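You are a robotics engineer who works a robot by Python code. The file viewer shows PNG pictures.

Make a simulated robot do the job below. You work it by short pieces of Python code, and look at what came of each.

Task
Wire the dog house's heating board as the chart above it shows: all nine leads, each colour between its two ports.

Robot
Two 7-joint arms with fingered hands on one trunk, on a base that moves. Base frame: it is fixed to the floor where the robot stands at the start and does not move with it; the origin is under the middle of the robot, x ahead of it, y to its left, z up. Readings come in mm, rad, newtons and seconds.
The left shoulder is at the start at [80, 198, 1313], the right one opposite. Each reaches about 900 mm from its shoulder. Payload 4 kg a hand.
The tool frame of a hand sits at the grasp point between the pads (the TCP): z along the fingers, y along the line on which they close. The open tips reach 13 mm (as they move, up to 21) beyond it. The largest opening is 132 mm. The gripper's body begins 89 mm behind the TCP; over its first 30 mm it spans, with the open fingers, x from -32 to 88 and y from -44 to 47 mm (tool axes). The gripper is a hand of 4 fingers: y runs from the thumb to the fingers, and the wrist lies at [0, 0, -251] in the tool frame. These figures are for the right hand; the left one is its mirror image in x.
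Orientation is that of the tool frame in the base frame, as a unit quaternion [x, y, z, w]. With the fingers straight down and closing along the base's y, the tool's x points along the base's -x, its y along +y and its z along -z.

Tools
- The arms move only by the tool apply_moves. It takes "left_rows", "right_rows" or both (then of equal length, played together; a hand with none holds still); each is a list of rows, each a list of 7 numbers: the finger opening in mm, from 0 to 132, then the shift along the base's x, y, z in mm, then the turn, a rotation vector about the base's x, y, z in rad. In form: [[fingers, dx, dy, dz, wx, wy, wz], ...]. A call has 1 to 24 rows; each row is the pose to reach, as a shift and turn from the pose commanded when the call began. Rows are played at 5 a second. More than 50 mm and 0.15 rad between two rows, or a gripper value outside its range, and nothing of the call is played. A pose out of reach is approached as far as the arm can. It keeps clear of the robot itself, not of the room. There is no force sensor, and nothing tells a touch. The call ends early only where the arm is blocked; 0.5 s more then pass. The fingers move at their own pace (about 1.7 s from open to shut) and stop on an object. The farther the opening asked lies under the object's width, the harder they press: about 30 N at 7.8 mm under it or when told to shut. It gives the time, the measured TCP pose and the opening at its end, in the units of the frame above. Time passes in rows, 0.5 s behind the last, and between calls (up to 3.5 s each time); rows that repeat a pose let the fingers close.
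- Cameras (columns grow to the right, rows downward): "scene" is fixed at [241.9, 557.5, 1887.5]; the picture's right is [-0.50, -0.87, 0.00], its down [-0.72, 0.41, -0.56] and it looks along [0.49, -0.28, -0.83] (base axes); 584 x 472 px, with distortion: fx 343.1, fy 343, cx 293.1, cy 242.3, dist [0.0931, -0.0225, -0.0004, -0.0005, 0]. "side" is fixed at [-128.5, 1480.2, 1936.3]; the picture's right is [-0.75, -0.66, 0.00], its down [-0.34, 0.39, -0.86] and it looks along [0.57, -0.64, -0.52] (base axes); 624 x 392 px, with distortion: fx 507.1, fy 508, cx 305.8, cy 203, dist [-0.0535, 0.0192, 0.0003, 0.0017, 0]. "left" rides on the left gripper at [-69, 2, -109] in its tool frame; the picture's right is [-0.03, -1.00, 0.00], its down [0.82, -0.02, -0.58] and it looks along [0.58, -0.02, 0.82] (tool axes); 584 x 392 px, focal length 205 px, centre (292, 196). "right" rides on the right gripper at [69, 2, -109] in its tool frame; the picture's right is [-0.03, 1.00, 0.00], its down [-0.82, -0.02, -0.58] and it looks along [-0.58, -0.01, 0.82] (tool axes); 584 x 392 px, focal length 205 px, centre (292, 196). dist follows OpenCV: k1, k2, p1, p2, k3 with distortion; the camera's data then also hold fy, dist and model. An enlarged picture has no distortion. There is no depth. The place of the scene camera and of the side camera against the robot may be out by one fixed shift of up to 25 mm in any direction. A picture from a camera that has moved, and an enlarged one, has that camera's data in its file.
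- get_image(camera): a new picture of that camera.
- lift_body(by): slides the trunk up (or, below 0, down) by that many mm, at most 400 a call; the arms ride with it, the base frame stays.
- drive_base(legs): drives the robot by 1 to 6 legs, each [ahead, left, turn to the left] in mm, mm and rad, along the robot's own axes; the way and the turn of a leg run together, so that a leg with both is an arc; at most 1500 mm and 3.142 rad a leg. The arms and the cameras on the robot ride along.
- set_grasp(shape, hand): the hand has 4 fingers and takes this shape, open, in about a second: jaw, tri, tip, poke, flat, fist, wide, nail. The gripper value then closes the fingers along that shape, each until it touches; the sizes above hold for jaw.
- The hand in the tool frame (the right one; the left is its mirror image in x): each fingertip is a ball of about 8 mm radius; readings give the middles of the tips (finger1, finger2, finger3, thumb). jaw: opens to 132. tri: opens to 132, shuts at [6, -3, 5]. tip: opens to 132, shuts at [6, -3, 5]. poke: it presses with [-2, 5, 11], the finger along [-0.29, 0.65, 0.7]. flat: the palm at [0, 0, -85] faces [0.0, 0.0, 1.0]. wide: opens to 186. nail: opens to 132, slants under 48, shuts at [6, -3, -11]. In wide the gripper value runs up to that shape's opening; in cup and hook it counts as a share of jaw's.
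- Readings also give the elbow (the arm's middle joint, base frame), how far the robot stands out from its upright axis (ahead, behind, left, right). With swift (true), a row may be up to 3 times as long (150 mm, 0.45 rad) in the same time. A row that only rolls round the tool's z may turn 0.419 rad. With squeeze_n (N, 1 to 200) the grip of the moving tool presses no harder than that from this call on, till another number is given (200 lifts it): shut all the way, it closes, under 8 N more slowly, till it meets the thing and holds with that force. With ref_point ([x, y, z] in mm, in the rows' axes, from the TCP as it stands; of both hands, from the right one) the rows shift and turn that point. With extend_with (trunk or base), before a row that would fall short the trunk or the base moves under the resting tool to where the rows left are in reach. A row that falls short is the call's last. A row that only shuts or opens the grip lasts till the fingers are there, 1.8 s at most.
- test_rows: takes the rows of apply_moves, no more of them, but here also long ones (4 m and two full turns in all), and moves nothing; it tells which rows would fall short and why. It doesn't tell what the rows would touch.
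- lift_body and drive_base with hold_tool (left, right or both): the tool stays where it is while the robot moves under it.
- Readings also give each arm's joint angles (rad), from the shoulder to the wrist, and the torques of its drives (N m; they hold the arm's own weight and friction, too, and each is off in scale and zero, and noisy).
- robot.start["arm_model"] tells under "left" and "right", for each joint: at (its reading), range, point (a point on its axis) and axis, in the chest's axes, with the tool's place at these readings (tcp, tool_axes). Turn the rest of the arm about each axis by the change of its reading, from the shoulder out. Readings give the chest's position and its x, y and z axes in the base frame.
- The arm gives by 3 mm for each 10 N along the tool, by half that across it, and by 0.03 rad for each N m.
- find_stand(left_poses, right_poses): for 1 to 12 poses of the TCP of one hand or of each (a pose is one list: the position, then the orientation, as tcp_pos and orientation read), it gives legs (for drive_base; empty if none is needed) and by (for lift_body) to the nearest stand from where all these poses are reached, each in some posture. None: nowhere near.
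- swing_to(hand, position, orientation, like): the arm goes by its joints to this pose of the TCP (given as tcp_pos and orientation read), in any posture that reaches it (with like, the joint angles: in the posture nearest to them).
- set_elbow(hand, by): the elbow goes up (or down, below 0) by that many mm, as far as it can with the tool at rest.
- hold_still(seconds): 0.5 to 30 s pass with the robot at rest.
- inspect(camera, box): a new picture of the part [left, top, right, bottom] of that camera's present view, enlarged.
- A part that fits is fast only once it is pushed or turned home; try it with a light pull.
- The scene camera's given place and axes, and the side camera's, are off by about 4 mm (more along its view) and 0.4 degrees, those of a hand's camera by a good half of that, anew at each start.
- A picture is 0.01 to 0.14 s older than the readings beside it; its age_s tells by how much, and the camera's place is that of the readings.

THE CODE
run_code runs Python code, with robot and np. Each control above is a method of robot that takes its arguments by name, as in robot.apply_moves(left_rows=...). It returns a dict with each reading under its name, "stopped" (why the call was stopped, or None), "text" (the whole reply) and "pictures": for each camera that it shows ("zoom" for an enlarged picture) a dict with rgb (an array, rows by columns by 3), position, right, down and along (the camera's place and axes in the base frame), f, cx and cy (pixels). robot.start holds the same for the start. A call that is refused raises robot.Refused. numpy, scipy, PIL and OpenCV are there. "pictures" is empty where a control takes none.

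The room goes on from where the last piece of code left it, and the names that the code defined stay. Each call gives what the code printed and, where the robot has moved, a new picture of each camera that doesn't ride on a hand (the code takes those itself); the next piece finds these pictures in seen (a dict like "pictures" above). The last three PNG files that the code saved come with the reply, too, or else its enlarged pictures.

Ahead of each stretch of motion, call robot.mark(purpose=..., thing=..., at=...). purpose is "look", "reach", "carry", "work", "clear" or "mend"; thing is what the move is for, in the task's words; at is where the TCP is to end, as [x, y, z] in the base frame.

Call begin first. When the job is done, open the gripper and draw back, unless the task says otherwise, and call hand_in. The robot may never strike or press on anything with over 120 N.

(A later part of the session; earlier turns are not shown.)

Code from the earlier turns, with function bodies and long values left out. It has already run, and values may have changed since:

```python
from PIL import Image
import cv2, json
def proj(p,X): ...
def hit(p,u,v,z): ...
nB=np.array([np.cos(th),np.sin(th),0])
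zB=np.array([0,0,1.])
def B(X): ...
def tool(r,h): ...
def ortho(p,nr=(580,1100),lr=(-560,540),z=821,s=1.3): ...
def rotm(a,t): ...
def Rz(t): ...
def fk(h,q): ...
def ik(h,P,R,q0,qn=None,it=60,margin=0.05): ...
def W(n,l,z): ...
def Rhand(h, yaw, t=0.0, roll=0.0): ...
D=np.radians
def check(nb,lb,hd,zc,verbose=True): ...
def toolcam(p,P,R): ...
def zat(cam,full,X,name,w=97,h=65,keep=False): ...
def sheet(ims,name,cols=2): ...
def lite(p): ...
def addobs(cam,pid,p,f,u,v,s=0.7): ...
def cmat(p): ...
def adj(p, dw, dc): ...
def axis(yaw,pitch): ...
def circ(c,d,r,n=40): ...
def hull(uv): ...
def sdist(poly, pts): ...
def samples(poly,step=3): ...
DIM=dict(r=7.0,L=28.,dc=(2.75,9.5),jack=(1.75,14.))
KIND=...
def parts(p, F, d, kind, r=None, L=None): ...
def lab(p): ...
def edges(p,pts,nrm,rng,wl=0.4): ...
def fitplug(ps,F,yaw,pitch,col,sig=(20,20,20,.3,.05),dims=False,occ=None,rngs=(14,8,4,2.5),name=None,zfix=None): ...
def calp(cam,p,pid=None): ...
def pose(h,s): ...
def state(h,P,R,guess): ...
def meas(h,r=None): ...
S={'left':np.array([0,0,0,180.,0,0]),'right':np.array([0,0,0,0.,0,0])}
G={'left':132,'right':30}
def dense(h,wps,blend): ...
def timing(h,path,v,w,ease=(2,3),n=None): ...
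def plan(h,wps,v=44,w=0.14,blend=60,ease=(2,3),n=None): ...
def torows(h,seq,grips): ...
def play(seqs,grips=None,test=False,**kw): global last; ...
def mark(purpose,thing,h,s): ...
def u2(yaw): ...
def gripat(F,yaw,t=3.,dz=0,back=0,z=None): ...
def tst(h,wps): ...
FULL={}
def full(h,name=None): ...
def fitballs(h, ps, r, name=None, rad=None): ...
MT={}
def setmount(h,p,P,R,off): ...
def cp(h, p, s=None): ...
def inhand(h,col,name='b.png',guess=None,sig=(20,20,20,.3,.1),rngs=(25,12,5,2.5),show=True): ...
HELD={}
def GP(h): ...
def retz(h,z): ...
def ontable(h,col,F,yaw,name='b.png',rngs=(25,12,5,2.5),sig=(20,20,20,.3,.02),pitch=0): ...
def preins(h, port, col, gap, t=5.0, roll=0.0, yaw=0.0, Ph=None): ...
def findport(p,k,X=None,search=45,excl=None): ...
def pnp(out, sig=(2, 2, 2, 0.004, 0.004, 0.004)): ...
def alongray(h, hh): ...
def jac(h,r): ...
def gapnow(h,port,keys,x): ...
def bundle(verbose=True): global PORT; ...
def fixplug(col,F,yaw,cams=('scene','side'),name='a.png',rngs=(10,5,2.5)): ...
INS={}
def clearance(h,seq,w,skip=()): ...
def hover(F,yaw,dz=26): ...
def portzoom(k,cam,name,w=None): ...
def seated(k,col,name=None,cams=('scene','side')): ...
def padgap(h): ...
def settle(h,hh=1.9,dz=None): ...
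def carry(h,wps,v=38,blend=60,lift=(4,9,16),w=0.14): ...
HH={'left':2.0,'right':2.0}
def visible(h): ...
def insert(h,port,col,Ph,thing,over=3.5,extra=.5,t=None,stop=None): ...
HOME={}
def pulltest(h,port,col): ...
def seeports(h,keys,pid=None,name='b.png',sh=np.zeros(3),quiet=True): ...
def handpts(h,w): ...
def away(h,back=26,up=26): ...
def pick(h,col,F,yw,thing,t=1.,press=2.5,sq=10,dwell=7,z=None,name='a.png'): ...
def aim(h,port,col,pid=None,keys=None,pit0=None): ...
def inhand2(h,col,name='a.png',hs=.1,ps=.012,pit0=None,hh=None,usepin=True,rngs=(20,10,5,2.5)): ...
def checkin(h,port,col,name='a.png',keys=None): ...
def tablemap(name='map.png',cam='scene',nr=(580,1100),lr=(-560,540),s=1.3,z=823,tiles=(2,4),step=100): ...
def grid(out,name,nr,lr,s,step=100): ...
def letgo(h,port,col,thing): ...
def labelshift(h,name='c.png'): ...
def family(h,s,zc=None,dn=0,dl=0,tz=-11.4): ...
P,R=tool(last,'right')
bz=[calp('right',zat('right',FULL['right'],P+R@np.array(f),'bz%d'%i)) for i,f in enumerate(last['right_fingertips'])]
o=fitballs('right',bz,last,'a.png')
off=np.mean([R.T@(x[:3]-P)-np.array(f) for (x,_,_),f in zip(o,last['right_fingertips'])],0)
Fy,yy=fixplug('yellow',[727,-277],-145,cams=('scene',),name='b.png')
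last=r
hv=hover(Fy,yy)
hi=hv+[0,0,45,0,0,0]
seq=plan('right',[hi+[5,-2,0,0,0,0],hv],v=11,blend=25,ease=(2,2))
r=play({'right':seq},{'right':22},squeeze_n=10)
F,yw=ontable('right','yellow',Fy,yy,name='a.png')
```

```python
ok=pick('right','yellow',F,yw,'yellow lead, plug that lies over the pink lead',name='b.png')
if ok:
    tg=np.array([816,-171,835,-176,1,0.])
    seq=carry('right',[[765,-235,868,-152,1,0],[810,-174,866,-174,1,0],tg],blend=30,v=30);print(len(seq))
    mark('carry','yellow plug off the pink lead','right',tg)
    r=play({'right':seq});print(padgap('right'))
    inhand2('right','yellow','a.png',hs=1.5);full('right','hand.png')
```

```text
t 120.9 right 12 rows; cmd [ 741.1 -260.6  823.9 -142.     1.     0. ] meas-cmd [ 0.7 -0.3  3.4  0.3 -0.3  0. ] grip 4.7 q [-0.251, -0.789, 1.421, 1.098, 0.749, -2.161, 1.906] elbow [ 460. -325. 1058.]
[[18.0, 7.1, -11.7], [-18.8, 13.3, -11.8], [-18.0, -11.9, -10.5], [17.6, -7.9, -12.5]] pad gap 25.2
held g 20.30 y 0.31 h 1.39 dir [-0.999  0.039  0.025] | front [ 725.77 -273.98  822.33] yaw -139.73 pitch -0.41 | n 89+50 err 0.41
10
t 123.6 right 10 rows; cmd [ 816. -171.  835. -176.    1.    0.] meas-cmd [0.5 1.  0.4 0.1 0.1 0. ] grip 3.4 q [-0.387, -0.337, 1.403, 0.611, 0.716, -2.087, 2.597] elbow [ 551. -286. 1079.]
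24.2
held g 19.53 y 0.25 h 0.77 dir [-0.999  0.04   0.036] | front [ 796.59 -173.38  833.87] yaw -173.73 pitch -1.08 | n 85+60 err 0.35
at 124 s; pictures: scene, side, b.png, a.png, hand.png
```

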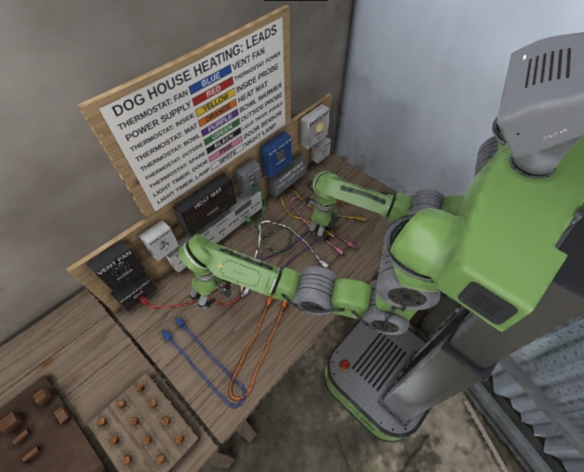

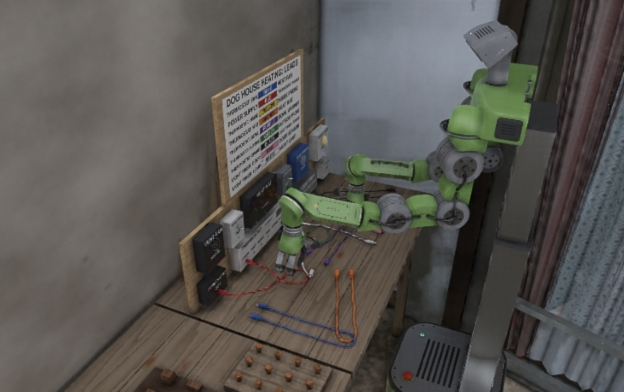

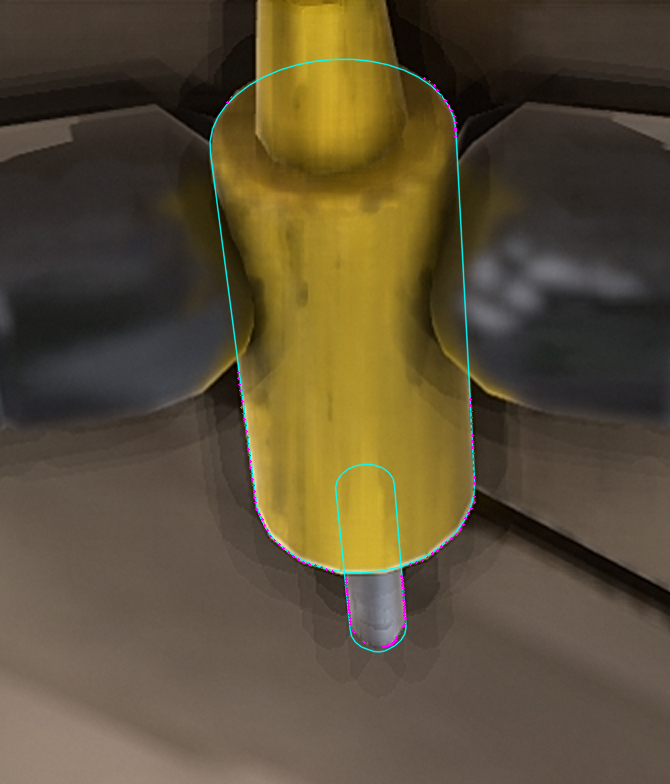

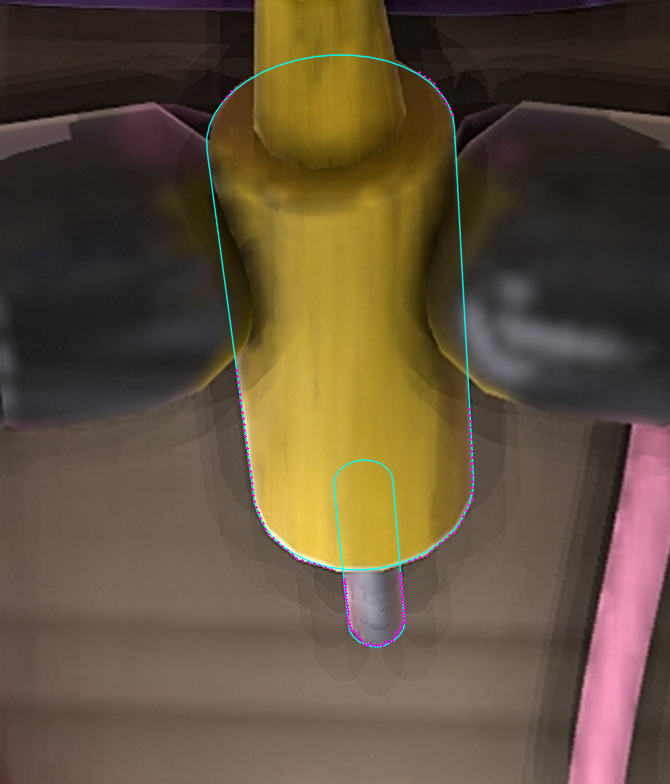

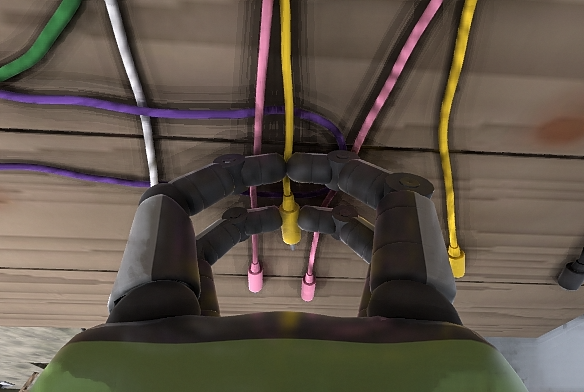

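```python
Fk,yk=ontable('right','pink',[705,-196,825],-180,name='b.png',sig=(20,20,1.5,.3,.02))
if yk>0: yk-=360
hv=hover(Fk,yk)
mark('clear','yellow plug','right',S['right']+[0,0,25,0,0,0])
r=play({'right':np.array([S['right']]*3)},{'right':22})
seq=plan('right',[S['right']+[-8,0,32,0,0,0],hv+[15,2,12,0,0,0],hv],blend=25,v=30)
mark('reach','pink lead, first plug','right',hv)
r=play({'right':seq})
F,yw=ontable('right','pink',Fk,yk,name='a.png');full('right','hand.png')
```

```text
plug front [ 701.59 -193.57  824.82] yaw,pitch [-178.2    -0.14] 111 0.14
t 125.1 right 3 rows; cmd [ 816. -171.  835. -176.    1.    0.] meas-cmd [0.4 1.2 0.3 0.1 0.1 0. ] grip 21.6 q [-0.389, -0.337, 1.403, 0.613, 0.716, -2.087, 2.595] elbow [ 551. -286. 1079.]
t 126.7 right 6 rows; cmd [ 721.6 -192.9  854.3 -178.2    1.     0. ] meas-cmd [ 0.1  0.7  3.2 -0.1 -0.1 -0. ] grip 21.6 q [-0.431, -0.894, 1.676, 0.934, 0.749, -2.142, 2.712] elbow [ 464. -321. 1087.]
plug front [ 703.04 -192.78  824.18] yaw,pitch [-178.48   -0.45] 161 0.11
at 127 s; pictures: scene, side, b.png, a.png, hand.png
```

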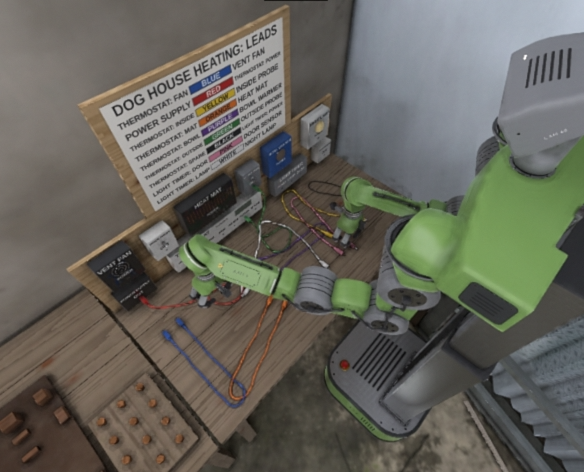

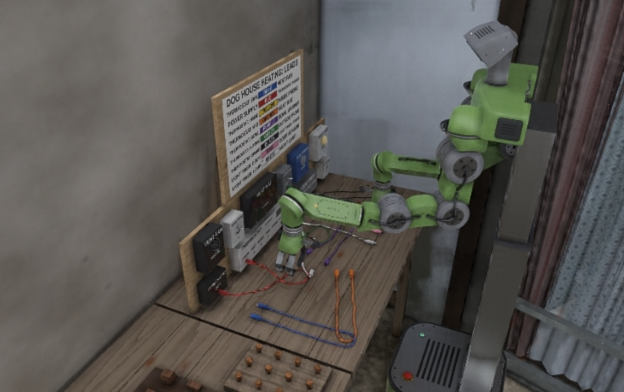

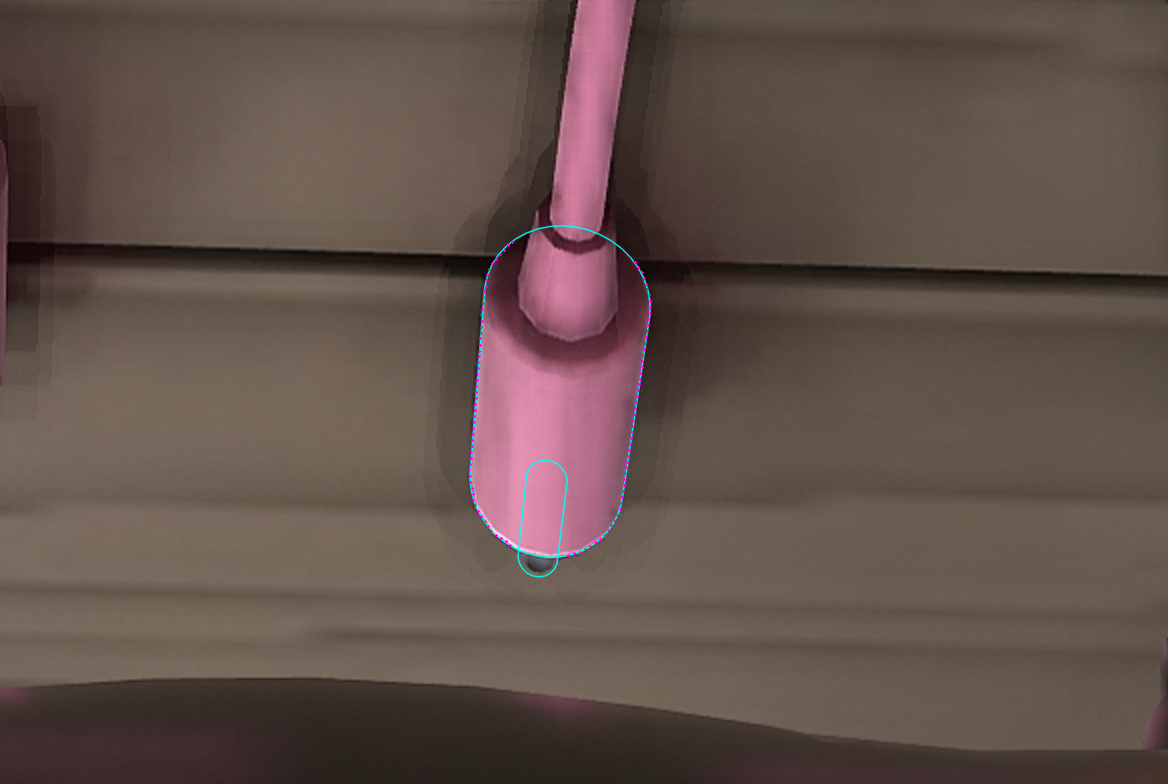

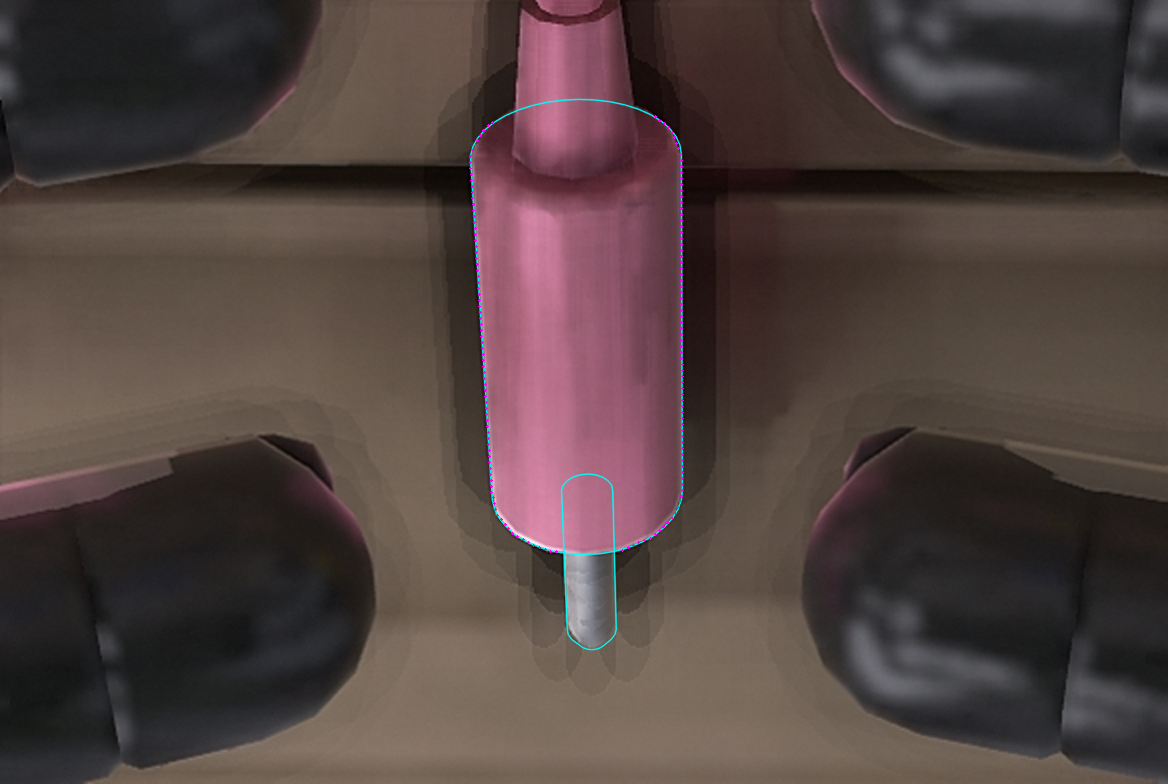

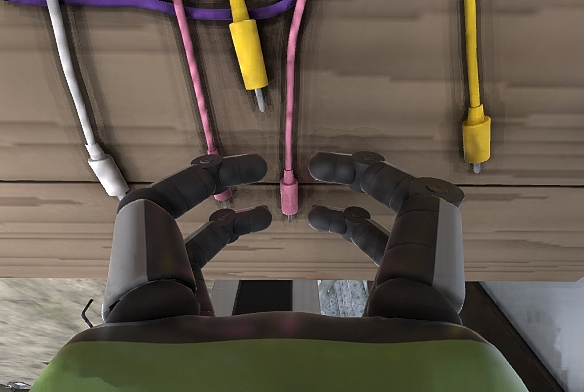

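```python
ok=pick('right','pink',F,yw,'pink lead, first plug',name='b.png')
if ok:
    pi_=preins('right','DOORS','pink',12,t=5,roll=12)
    seq=carry('right',[[745,-205,868,-165,1,0],[880,-400,880,-70,3,3],[990,-458,872,-8,5,11],pi_],blend=90,v=40,w=.145);clearance('right',seq,8);print(len(seq),pi_)
    mark('carry','pink lead, first plug to DOOR SENSOR: OUT','right',pi_)
    r=play({'right':seq});print(padgap('right'))
    Ph=aim('right','DOORS','pink','r1')
```

```text
t 129.7 right 12 rows; cmd [ 723.  -192.2  823.8 -178.5    1.     0. ] meas-cmd [ 2.2  0.4  4.1 -0.2 -0.2 -0.1] grip 5.3 q [-0.429, -0.843, 1.59, 0.909, 0.693, -2.047, 2.663] elbow [ 465. -319. 1079.]
[[17.7, 6.7, -12.6], [-18.5, 11.6, -12.0], [-17.1, -11.7, -11.8], [18.6, -8.6, -12.4]] pad gap 23.3
held g 22.12 y 0.37 h 1.42 dir [-0.999  0.046  0.026] | front [ 700.96 -194.21  822.2 ] yaw -175.87 pitch -0.48 | n 80+54 err 0.43
clear: {'device': (25.1, 'box', 26)}
27 [1028.622 -461.086  863.147    0.       5.      12.   ]
t 137.2 right 27 rows; cmd [1028.6 -461.1  863.1    0.     5.    12. ] meas-cmd [ 1.4 -0.4 -0.9  0.1 -0.1  0.1] grip 3.6 q [0.33, 0.604, 0.49, 0.569, 0.901, -2.018, -1.204] elbow [ 698. -413. 1104.]
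23.3
held g 21.83 y 0.35 h 1.99 dir [-0.999  0.04   0.032] | front [1050.58 -459.72  862.65] yaw 1.61 pitch 3.58 | n 81+55 err 0.49
ports seen ['L_POWER', 'L_LAMP', 'L_DOOR', 'DOORS'] missed []
pnp shift [-1.06  1.91  0.51] turn [0.    0.    0.001] res px [ 0.1 -0.1 -0.3  0.1  0.2  0.1 -0.  -0. ]
port [1075.68 -457.21  864.86] layout [1076.76 -459.28  864.35]
at 137 s; pictures: scene, side, b.png, a.png, hand.png
```

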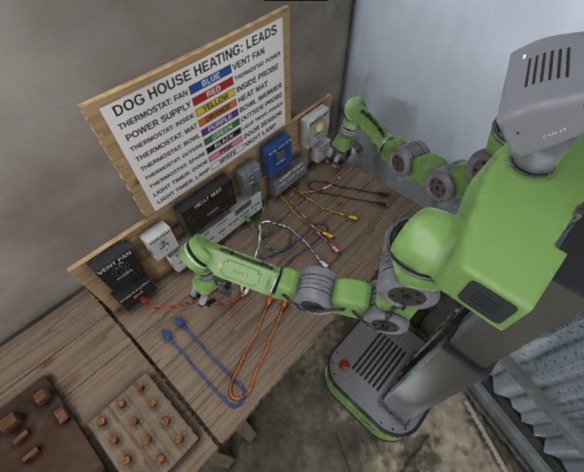

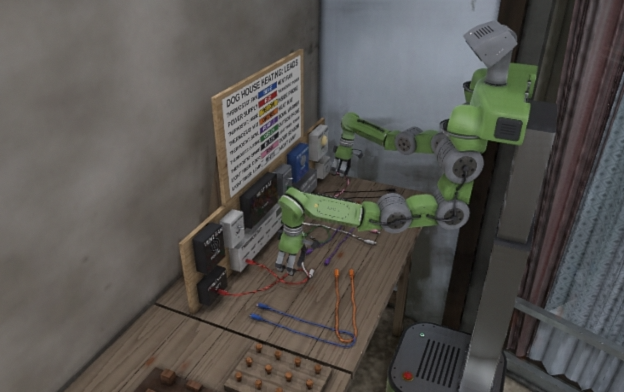

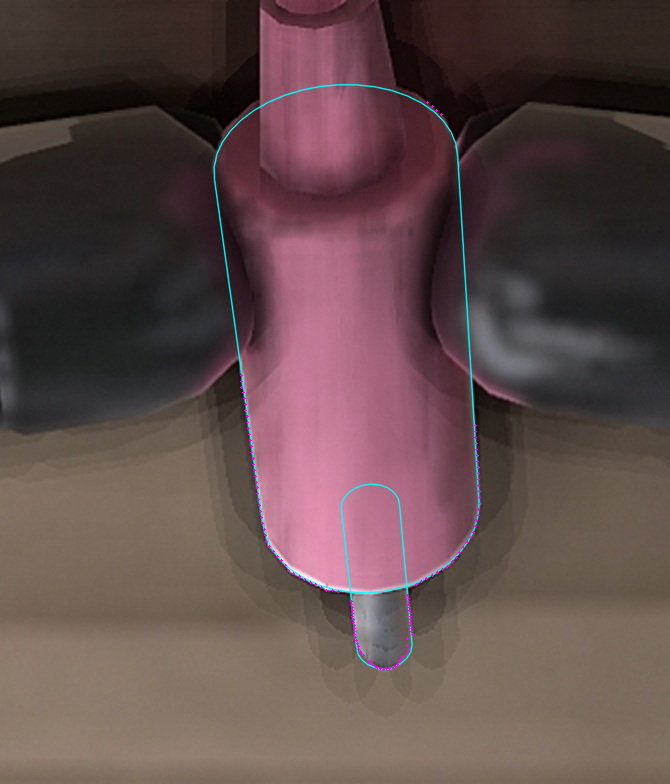

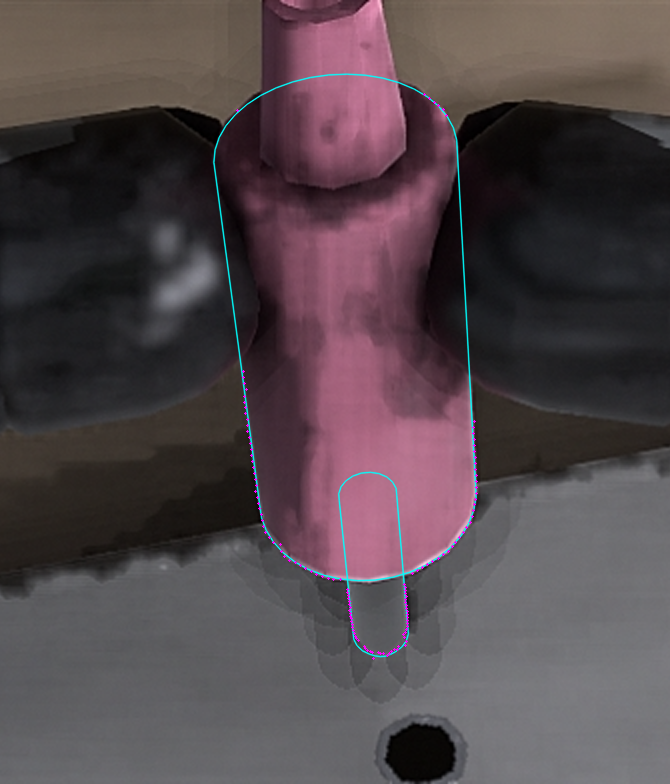

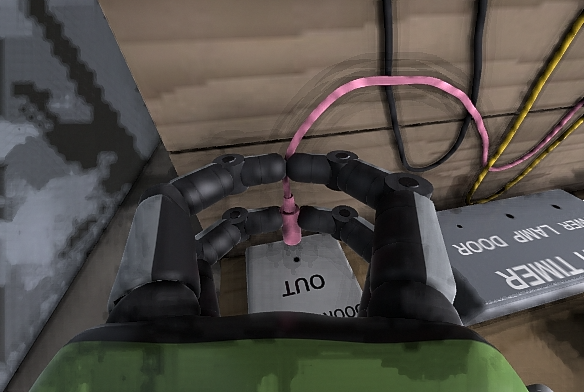

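```python
def insert(h,port,col,Ph,thing,over=4,extra=None,t=None,stop=None):
    Ft,dt=HELD[h];pl=DIM[KIND[col]][1];s=S[h];t=s[4] if t is None else t;roll=s[5]
    f=lambda y:B(Rhand(h,D(y),D(t),D(roll))@dt)[1]
    yaw=s[3]-f(s[3])/((f(s[3]+.1)-f(s[3]))/.1)
    R=Rhand(h,D(yaw),D(t),D(roll));rel=Ft-GP(h);g=rel@dt;off=R@(rel-g*dt);d=R@dt
    mis=d-(d@nB)*nB;m=np.linalg.norm(mis);extra=float(np.clip(.38*np.degrees(m),.4,3.2)) if extra is None else extra
    def at(depth,lev,ex=1):
        tip=Ph+depth*nB+mis*1.5*(1-lev);dd=d*(1-lev)+nB*lev
        return np.r_[B(tip-(g+pl)*dd-off+lev*mis/max(m,.03)*extra*ex),yaw,t,roll]
    gap=(Ph-(pose(h,s)[0]+pose(h,s)[1]@(Ft+pl*dt)))@nB
    st=[(-min(gap-3,7),0),(-3,0),(0,0),(2.5,0.1),(4.2,.6),(6,1)]+([(10,1)] if pl>12 else [])+[(pl,1),(pl+over,1,.8)]
    if stop: st=[x for x in st if x[0]<=stop]
    seq=np.array([at(*x) for x in st]);print('gap %.1f misalign %.1f deg'%(gap,np.degrees(m)),'first step',(seq[0]-s).round(1));clearance(h,[at(pl,1)],6)
    mark('work',thing,h,seq[-1]);HOME[h]=at(pl,1,.4)
    r=play({h:seq});print(r[h+'_joint torques'],'short of home by',round(HOME[h][0]-meas(h)[0],1));return r
HH['right']=1.5
inhand2('right','pink',None)
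r=insert('right','DOORS','pink',Ph,'pink lead, first plug into DOOR SENSOR: OUT')
e=checkin('right','DOORS','pink','b.png')
if e is not None and abs(e[0])<1.3: pulltest('right','DOORS','pink')
tablemap()
```

```text
held g 21.42 y 0.37 h 1.49 dir [-0.998  0.041  0.039] | front [1050.13 -459.78  862.95] yaw 1.71 pitch 3.17 | n 82+57 err 0.38
gap 11.6 misalign 3.2 deg first step [ 4.5  3.2  1.2 -1.7  0.   0. ]
clear: {'device': (2.2, 'box', 0), 'stub': (37.9, 'link6', 0)}
t 139.5 right 9 rows; cmd [1058.1 -457.9  867.2   -1.7    5.    12. ] meas-cmd [-1.8 -1.2 -1.5  0.3 -0.3  0.1] grip 3.5 q [0.309, 0.794, 0.328, 0.463, 0.836, -1.901, -1.236] elbow [ 725. -413. 1133.]
[-0.63, 32.97, 14.56, 9.81, 1.05, 1.95, 0.24] short of home by -2.2
held g 20.43 y 0.40 h 1.47 dir [-0.997  0.038  0.067] | front [1078.69 -457.12  866.41] yaw 0.17 pitch 1.55 | n 76+0 err 0.26
ports seen ['L_LAMP', 'L_DOOR'] missed []
pnp shift [2.33 2.39 1.6 ] turn [ 0.002 -0.001 -0.002] res px [ 0.  -0.1 -0.   0.1]
front to port (n,l,z): [ 0.5   0.16 -0.36]
t 140.3 right 2 rows; cmd [1051.9 -457.9  866.7   -1.7    5.    12. ] meas-cmd [ 3.   0.2 -0.2  0.2 -0.1  0.1] grip 3.9 q [0.311, 0.754, 0.37, 0.483, 0.85, -1.923, -1.22] elbow [ 720. -414. 1127.]
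torques [0.97, 25.85, 11.9, 6.54, 0.21, -0.32, 0.19] hand against home 0.8
held g 21.05 y 0.34 h 1.49 dir [-0.995  0.027  0.093] | front [1073.11 -457.29  865.33] yaw -0.15 pitch -0.01 | n 72+0 err 0.17
ports seen ['L_POWER', 'L_LAMP', 'L_DOOR'] missed []
pnp shift [-3.37  1.95  0.62] turn [ 0.001 -0.    -0.002] res px [ 0.1 -0.  -0.3 -0.1  0.1  0.1]
front to port (n,l,z): [ 0.31 -0.23 -0.34]
at 140 s; pictures: scene, side, b.png, a.png, map.png
```

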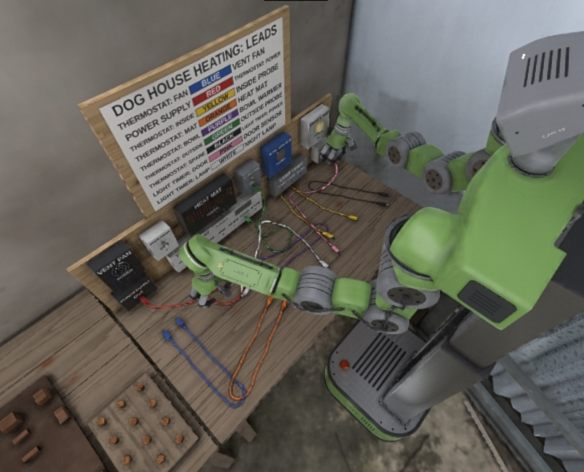

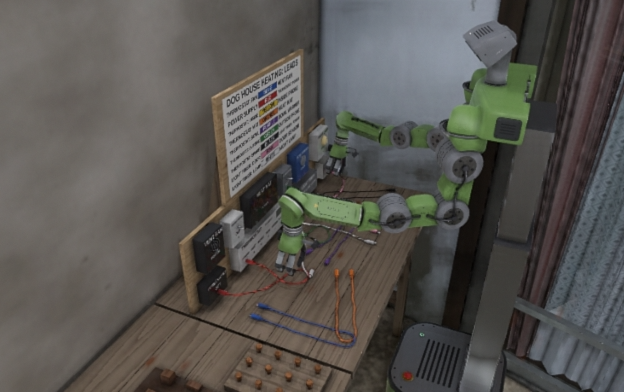

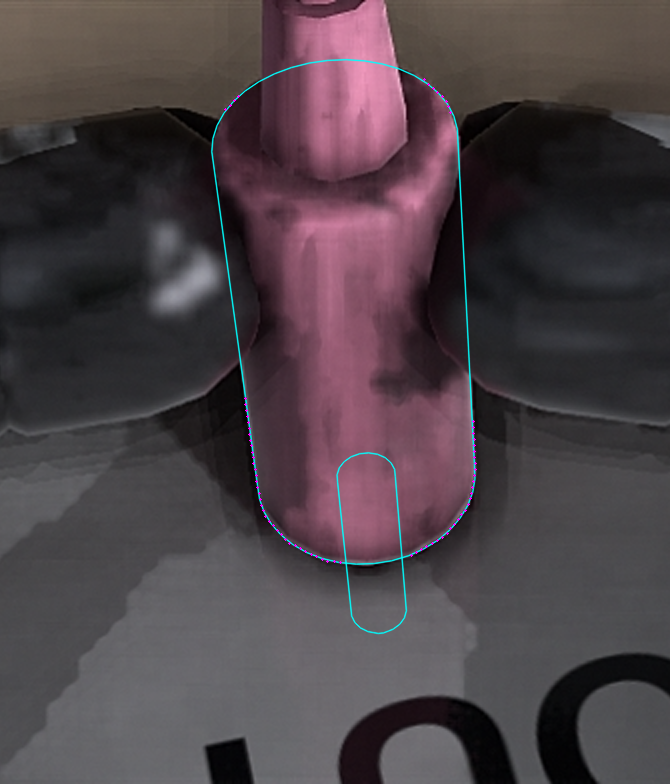

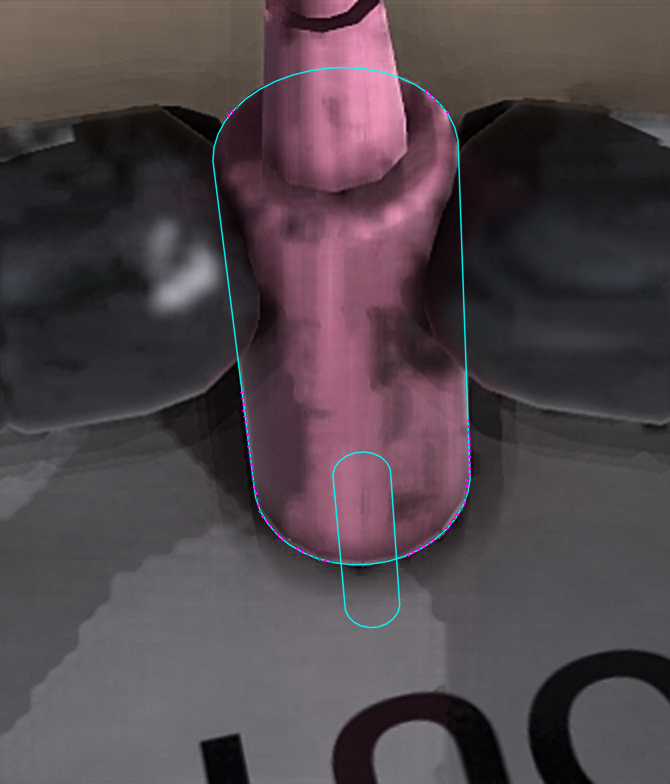

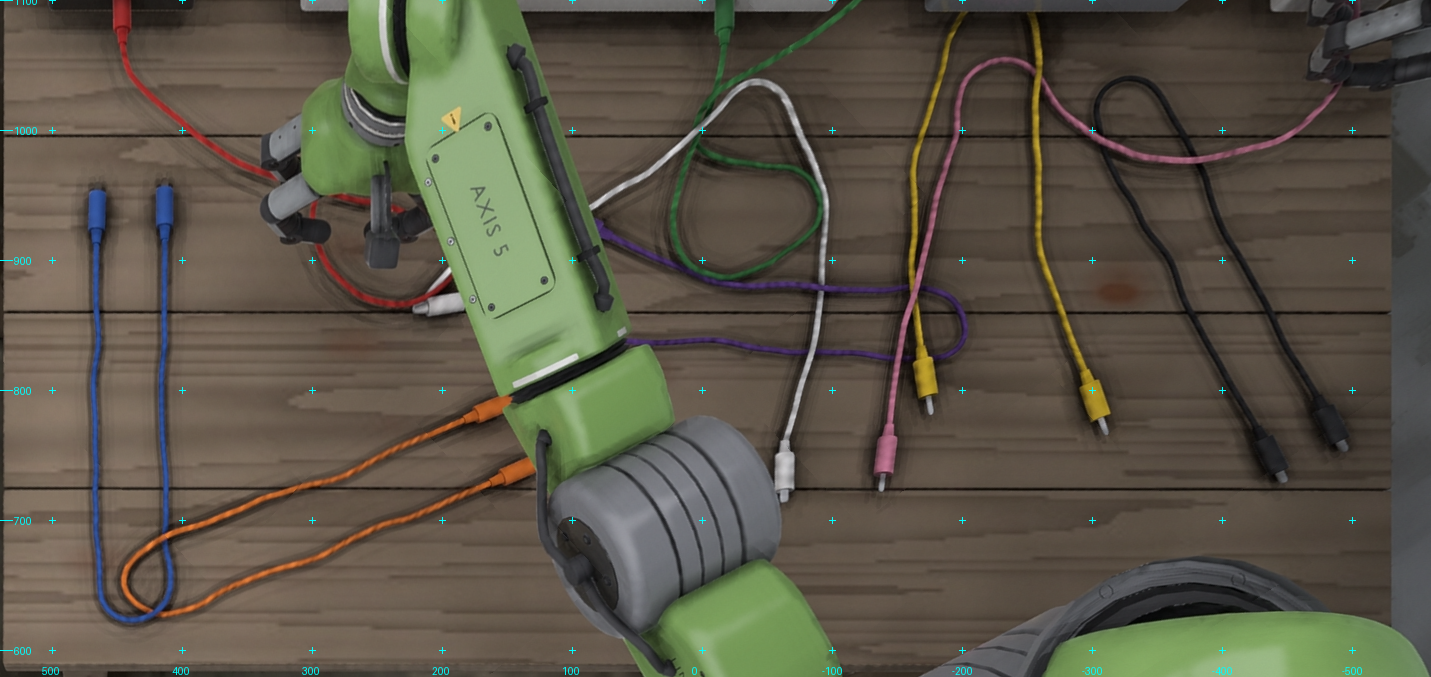

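```python
Fy,yy=fixplug('yellow',[777,-305],-162,cams=('scene',),name='b.png')
hv=hover(Fy,yy)
sl=plan('left',[[840,0,915,-75,2,0],hv+[5,25,35,8,0,0],hv],blend=90,v=44,w=.145)
INS['DOORS']='pink'
S0=S['right'].copy();S['right']=HOME['right']+[-.7,0,0,0,0,0]
sr=plan('right',[away('right',18,34),[960,-545,915,-60,3,0]],blend=40,v=30,n=12);clearance('right',sr,22,skip=['DOORS']);S['right']=S0
clearance('left',sl,22);print(len(sl),len(sr))
play({'left':sl.copy(),'right':sr.copy()},{'right':22},test=True)
```

```text
yellow front [ 777.9 -304.   826.3] yaw -160.7 32 0.08
clear: {'device': (7.5, 'box', 0)}
clear: {}
22 12
22 rows; every row is in reach
left fingertips at the last pose, as now bent (base frame): [[868.0, -8.0, 854.0], [839.0, -30.0, 855.0], [861.0, -60.0, 855.0], [891.0, -38.0, 854.0]]
right fingertips at the last pose, as now bent (base frame): [[1057.0, -204.0, 914.0], [1088.0, -224.0, 916.0], [1072.0, -241.0, 916.0], [1048.0, -214.0, 913.0]]
at 140 s; pictures: scene, side, b.png
```

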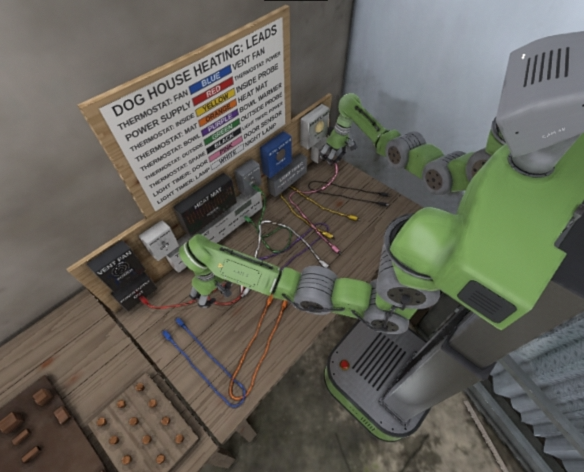

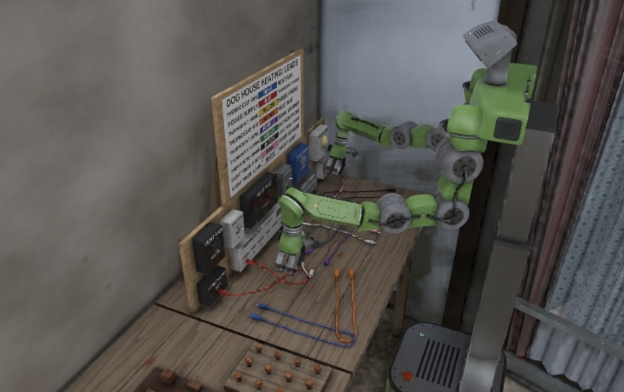

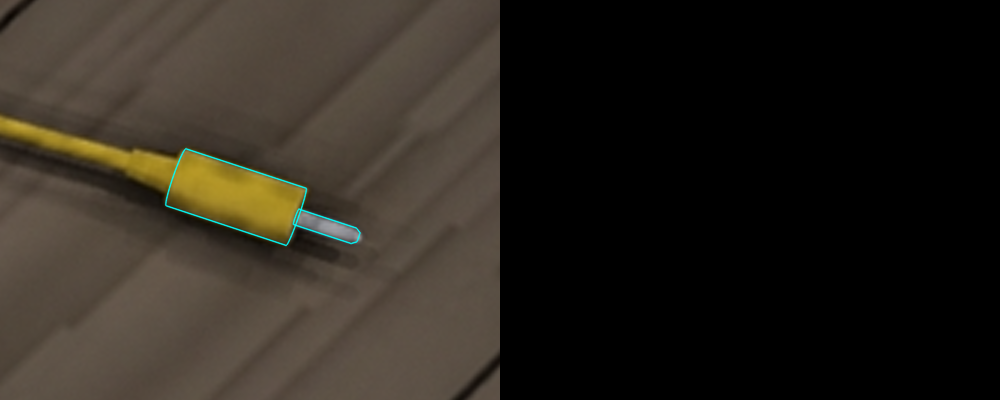

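```python
sr2=np.vstack([[HOME['right']+[-.7,0,0,0,0,0]]*5,sr])
mark('reach','yellow lead, first plug (right hand lets go of the pink plug)','left',hv)
r=play({'left':sl,'right':sr2},{'right':22})
F,yw=ontable('left','yellow',Fy,yy,name='a.png');full('left','hand.png')
sheet(seated('DOORS','pink'),'c.png',4)
```

```text
t 145.8 left 22 rows; cmd [ 796.8 -297.4  854.3 -160.7    1.     0. ] meas-cmd [-0.9 -1.6  1.8 -0.1  0.1 -0.3] grip 22.4 q [-0.778, 0.251, 0.81, 0.7, 0.798, -2.21, -2.81] elbow [ 600.  -74. 1073.]
t 145.8 right 22 rows; cmd [ 960. -545.  915.  -60.    3.    0.] meas-cmd [ 1.5 -1.7  0.5 -0.1 -0.2  0.1] grip 22.0 q [0.37, 0.316, 0.969, 0.538, 0.764, -2.227, -0.108] elbow [ 660. -407. 1117.]
plug front [ 766.69 -306.71  818.15] yaw,pitch [-162.13   35.58] 109 0.41
at 146 s; pictures: scene, side, a.png, hand.png, c.png
```

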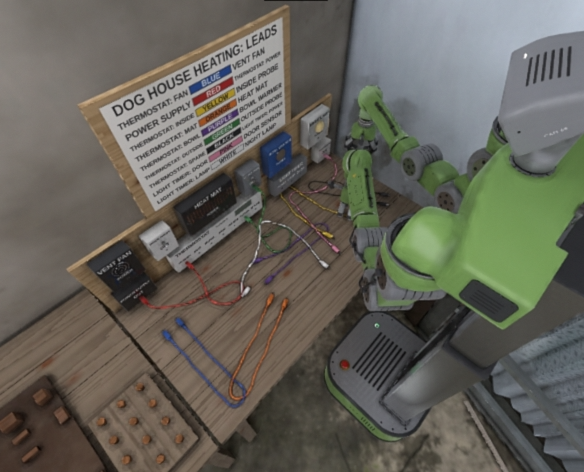

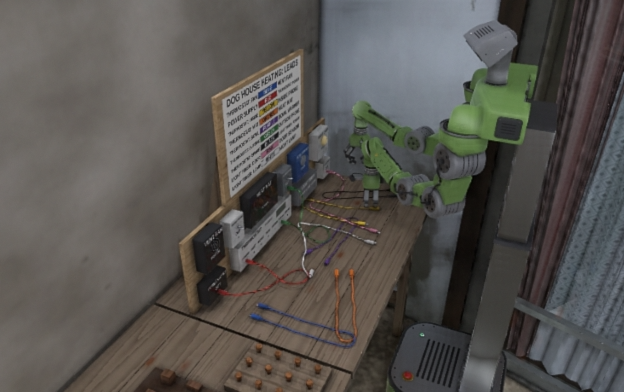

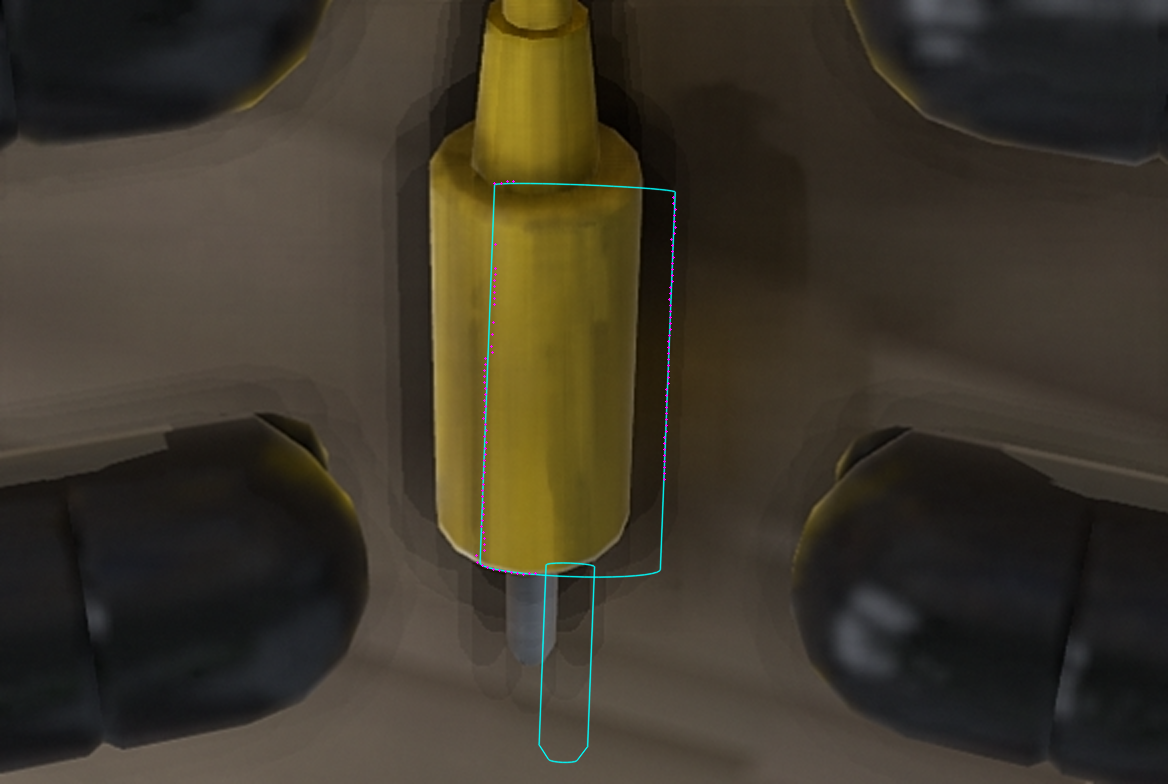

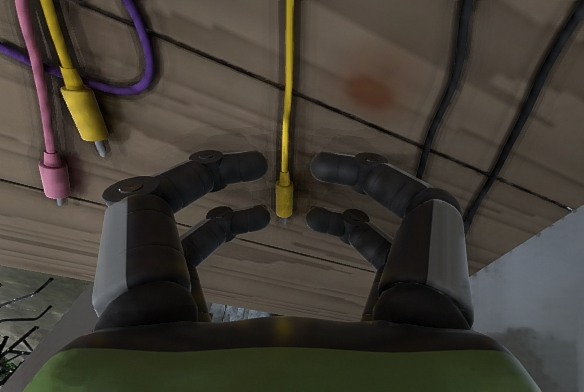

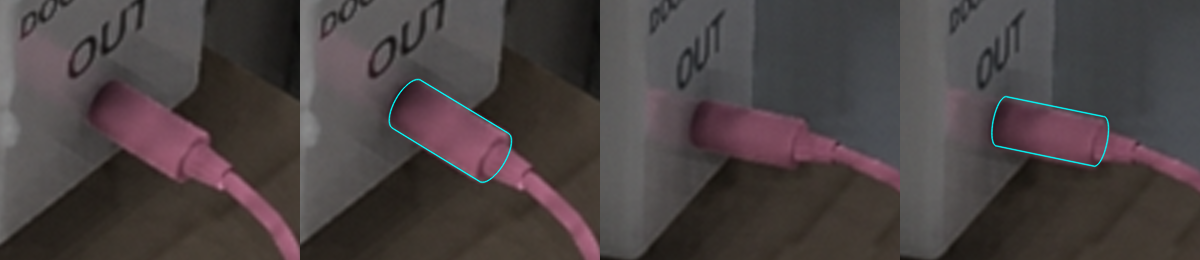

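```python
REF=dict(yellow=(190,155,20),pink=(200,115,145),red=(160,35,35),green=(50,115,55),blue=(45,80,170),orange=(200,105,35),purple=(95,45,140))
def likeness(p,col):
    I=lab(p)
    if col=='white': return np.clip((I[...,0]-100)/60,0,1)*np.clip(1.6-np.linalg.norm(I[...,1:]-128,axis=2)/10,0,1)
    if col=='black': return np.clip((75-I[...,0])/30,0,1)
    ab=cv2.cvtColor(np.uint8([[REF[col]]]),cv2.COLOR_RGB2LAB)[0,0,1:]-128.;u=ab/np.linalg.norm(ab);v=I[...,1:]-128
    a=v@u;c=np.linalg.norm(v,axis=2)+1e-6
    return np.clip((a-12)/12,0,1)*np.clip((a/c-.88)/.06,0,1)
def coarse(p,col,F,yaw,rng=9,dy=(-12,-8,-4,0,4,8,12),mask=None):
    Lk=likeness(p,col).astype(np.float32);best=None
    if mask is not None:
        for m in mask: cv2.fillConvexPoly(Lk,m.astype(np.int32),0)
    c=proj(p,F)[0];px=np.linalg.norm(proj(p,F+np.cross(axis(yaw,0),zB))[0]-c);pad=int(rng*px)
    for a in dy:
        d=axis(yaw+D(a),0);F2=F-13*axis(yaw,0)+13*d;body=parts(p,F2,d,KIND[col])[0];m=np.zeros(Lk.shape,np.uint8);cv2.fillConvexPoly(m,np.round(body).astype(np.int32),1)
        k=max(3,int(2.5*px))|1;o=cv2.dilate(m,np.ones((2*k+1,2*k+1),np.uint8))-m;K=(m/max(m.sum(),1)-o/max(o.sum(),1)).astype(np.float32)
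        sc=cv2.matchTemplate(cv2.copyMakeBorder(Lk,pad,pad,pad,pad,cv2.BORDER_CONSTANT,value=0),K,cv2.TM_CCORR);i=np.unravel_index(sc.argmax(),sc.shape)
        if best is None or sc[i]>best[0]:
            c2=proj(p,F2-13*d)[0]+[i[1]-pad,i[0]-pad];best=(sc[i],hit(p,*c2,F[2])+13*d,yaw+D(a))
    return best
def ontable(h,col,F,yaw,name='b.png',rngs=(10,5,2.5),sig=(20,20,3,.3,.02),pitch=0,search=True,w=97):
    f=cp(h,full(h));P,R=pose(h,S[h]);F=W(*F);yaw=D(yaw)
    tips=[P+R@np.array(t) for t in last[h+'_fingertips']]
    def occ(p): return [hull(proj(p,circ(c,(c-p['position'])/np.linalg.norm(c-p['position']),8.8))) for c in tips]
    if search:
        zp=cp(h,zat(h,f,F-10*axis(yaw,0),'zp',w,int(w*.67)));sc,F,yaw=coarse(zp,col,F,yaw,mask=occ(zp) if col=='black' else None)
    zp=cp(h,zat(h,f,F-10*axis(yaw,0),'zp'))
    x,ne,e=fitplug([zp],F,yaw,D(pitch),col,sig=sig,name=name,rngs=rngs,occ=occ)
    if name: im=Image.open(name);im.crop((200,0,970,784)).save(name)
    print('plug front',B(x[:3]).round(2),'yaw,pitch',np.degrees(x[3:5]).round(2),ne,round(e,2));return B(x[:3]),np.degrees(x[3])
F,yw=ontable('left','yellow',[778,-304,825],yy,name='a.png')
```

```text
plug front [ 776.22 -300.72  824.66] yaw,pitch [-161.08   -0.01] 161 0.13
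at 146 s; pictures: a.png
```

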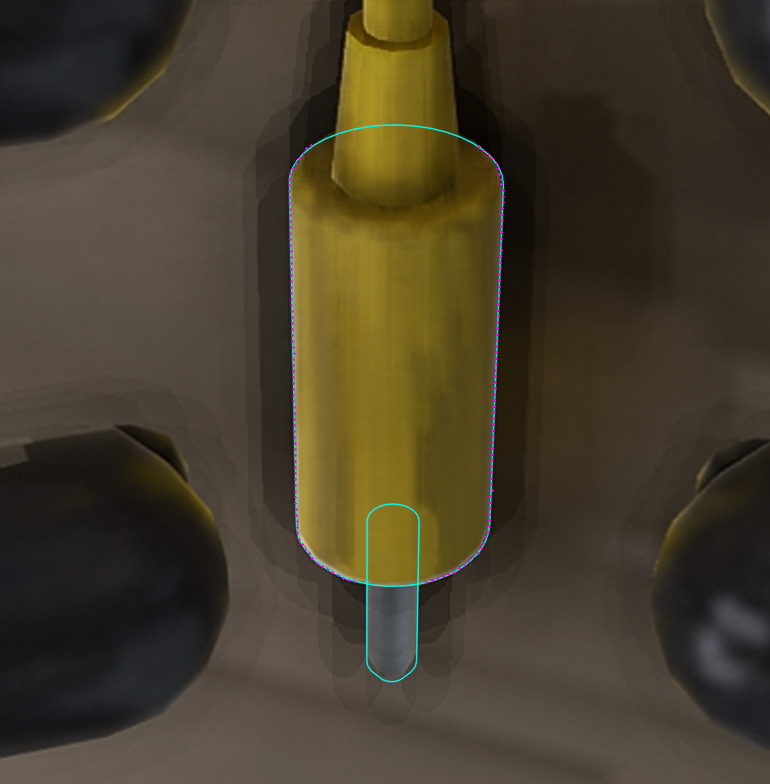

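```python
ok=pick('left','yellow',F,yw,'yellow lead, first plug',name='b.png')
if ok:
    pi_=preins('left','T_INSIDE','yellow',12,t=9,roll=0)
    seq=carry('left',[[805,-270,885,-142,1,0],[880,20,905,-45,4,0],[975,62,880,-5,8,0],pi_],blend=90,v=42,w=.148,lift=(5,12));clearance('left',seq,8);print(len(seq),pi_)
    mark('carry','yellow lead, first plug to THERMOSTAT: INSIDE','left',pi_)
    r=play({'left':seq});print(padgap('left'))
    Ph=aim('left','T_INSIDE','yellow','l7')
```

```text
t 148.9 left 12 rows; cmd [ 795.1 -294.2  824.3 -161.1    1.     0. ] meas-cmd [ 1.  -1.8  3.5  0.3 -0.1 -0.2] grip 4.1 q [-0.777, 0.246, 0.742, 0.717, 0.74, -2.119, -2.869] elbow [ 594.  -73. 1061.]
[[-18.1, 7.7, -12.2], [18.3, 11.7, -11.4], [17.4, -12.3, -10.9], [-18.6, -8.0, -12.4]] pad gap 24.0
held g 20.05 y 0.63 h 1.79 dir [ 1.    -0.005  0.027] | front [ 775.97 -300.24  822.31] yaw -160.80 pitch -0.54 | n 87+61 err 0.24
clear: {'device': (27.6, 'box', 23), 'plug': (8.4, 'finger', 23)}
24 [1031.252   56.556  861.697    0.       9.       0.   ]
t 154.7 left 24 rows; cmd [1031.3   56.6  861.7    0.     9.     0. ] meas-cmd [ 1.7  0.2  0.9 -0.3  0.1 -0.2] grip 3.2 q [-0.021, 0.267, 0.974, 0.421, 0.567, -1.812, -0.984] elbow [ 667.   64. 1109.]
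24.0
held g 19.91 y 0.48 h 2.00 dir [ 0.999 -0.004  0.038] | front [1051.33   56.15  862.08] yaw 0.20 pitch 6.82 | n 86+60 err 0.18
ports seen ['T_MAT', 'T_INSIDE'] missed []
pnp shift [-1.92  0.53  0.24] turn [0.003 0.001 0.   ] res px [-0. -0.  0.  0.]
port [1075.33   56.88  864.52] layout [1077.29   56.09  864.35]
at 155 s; pictures: scene, side, b.png, a.png, hand.png
```

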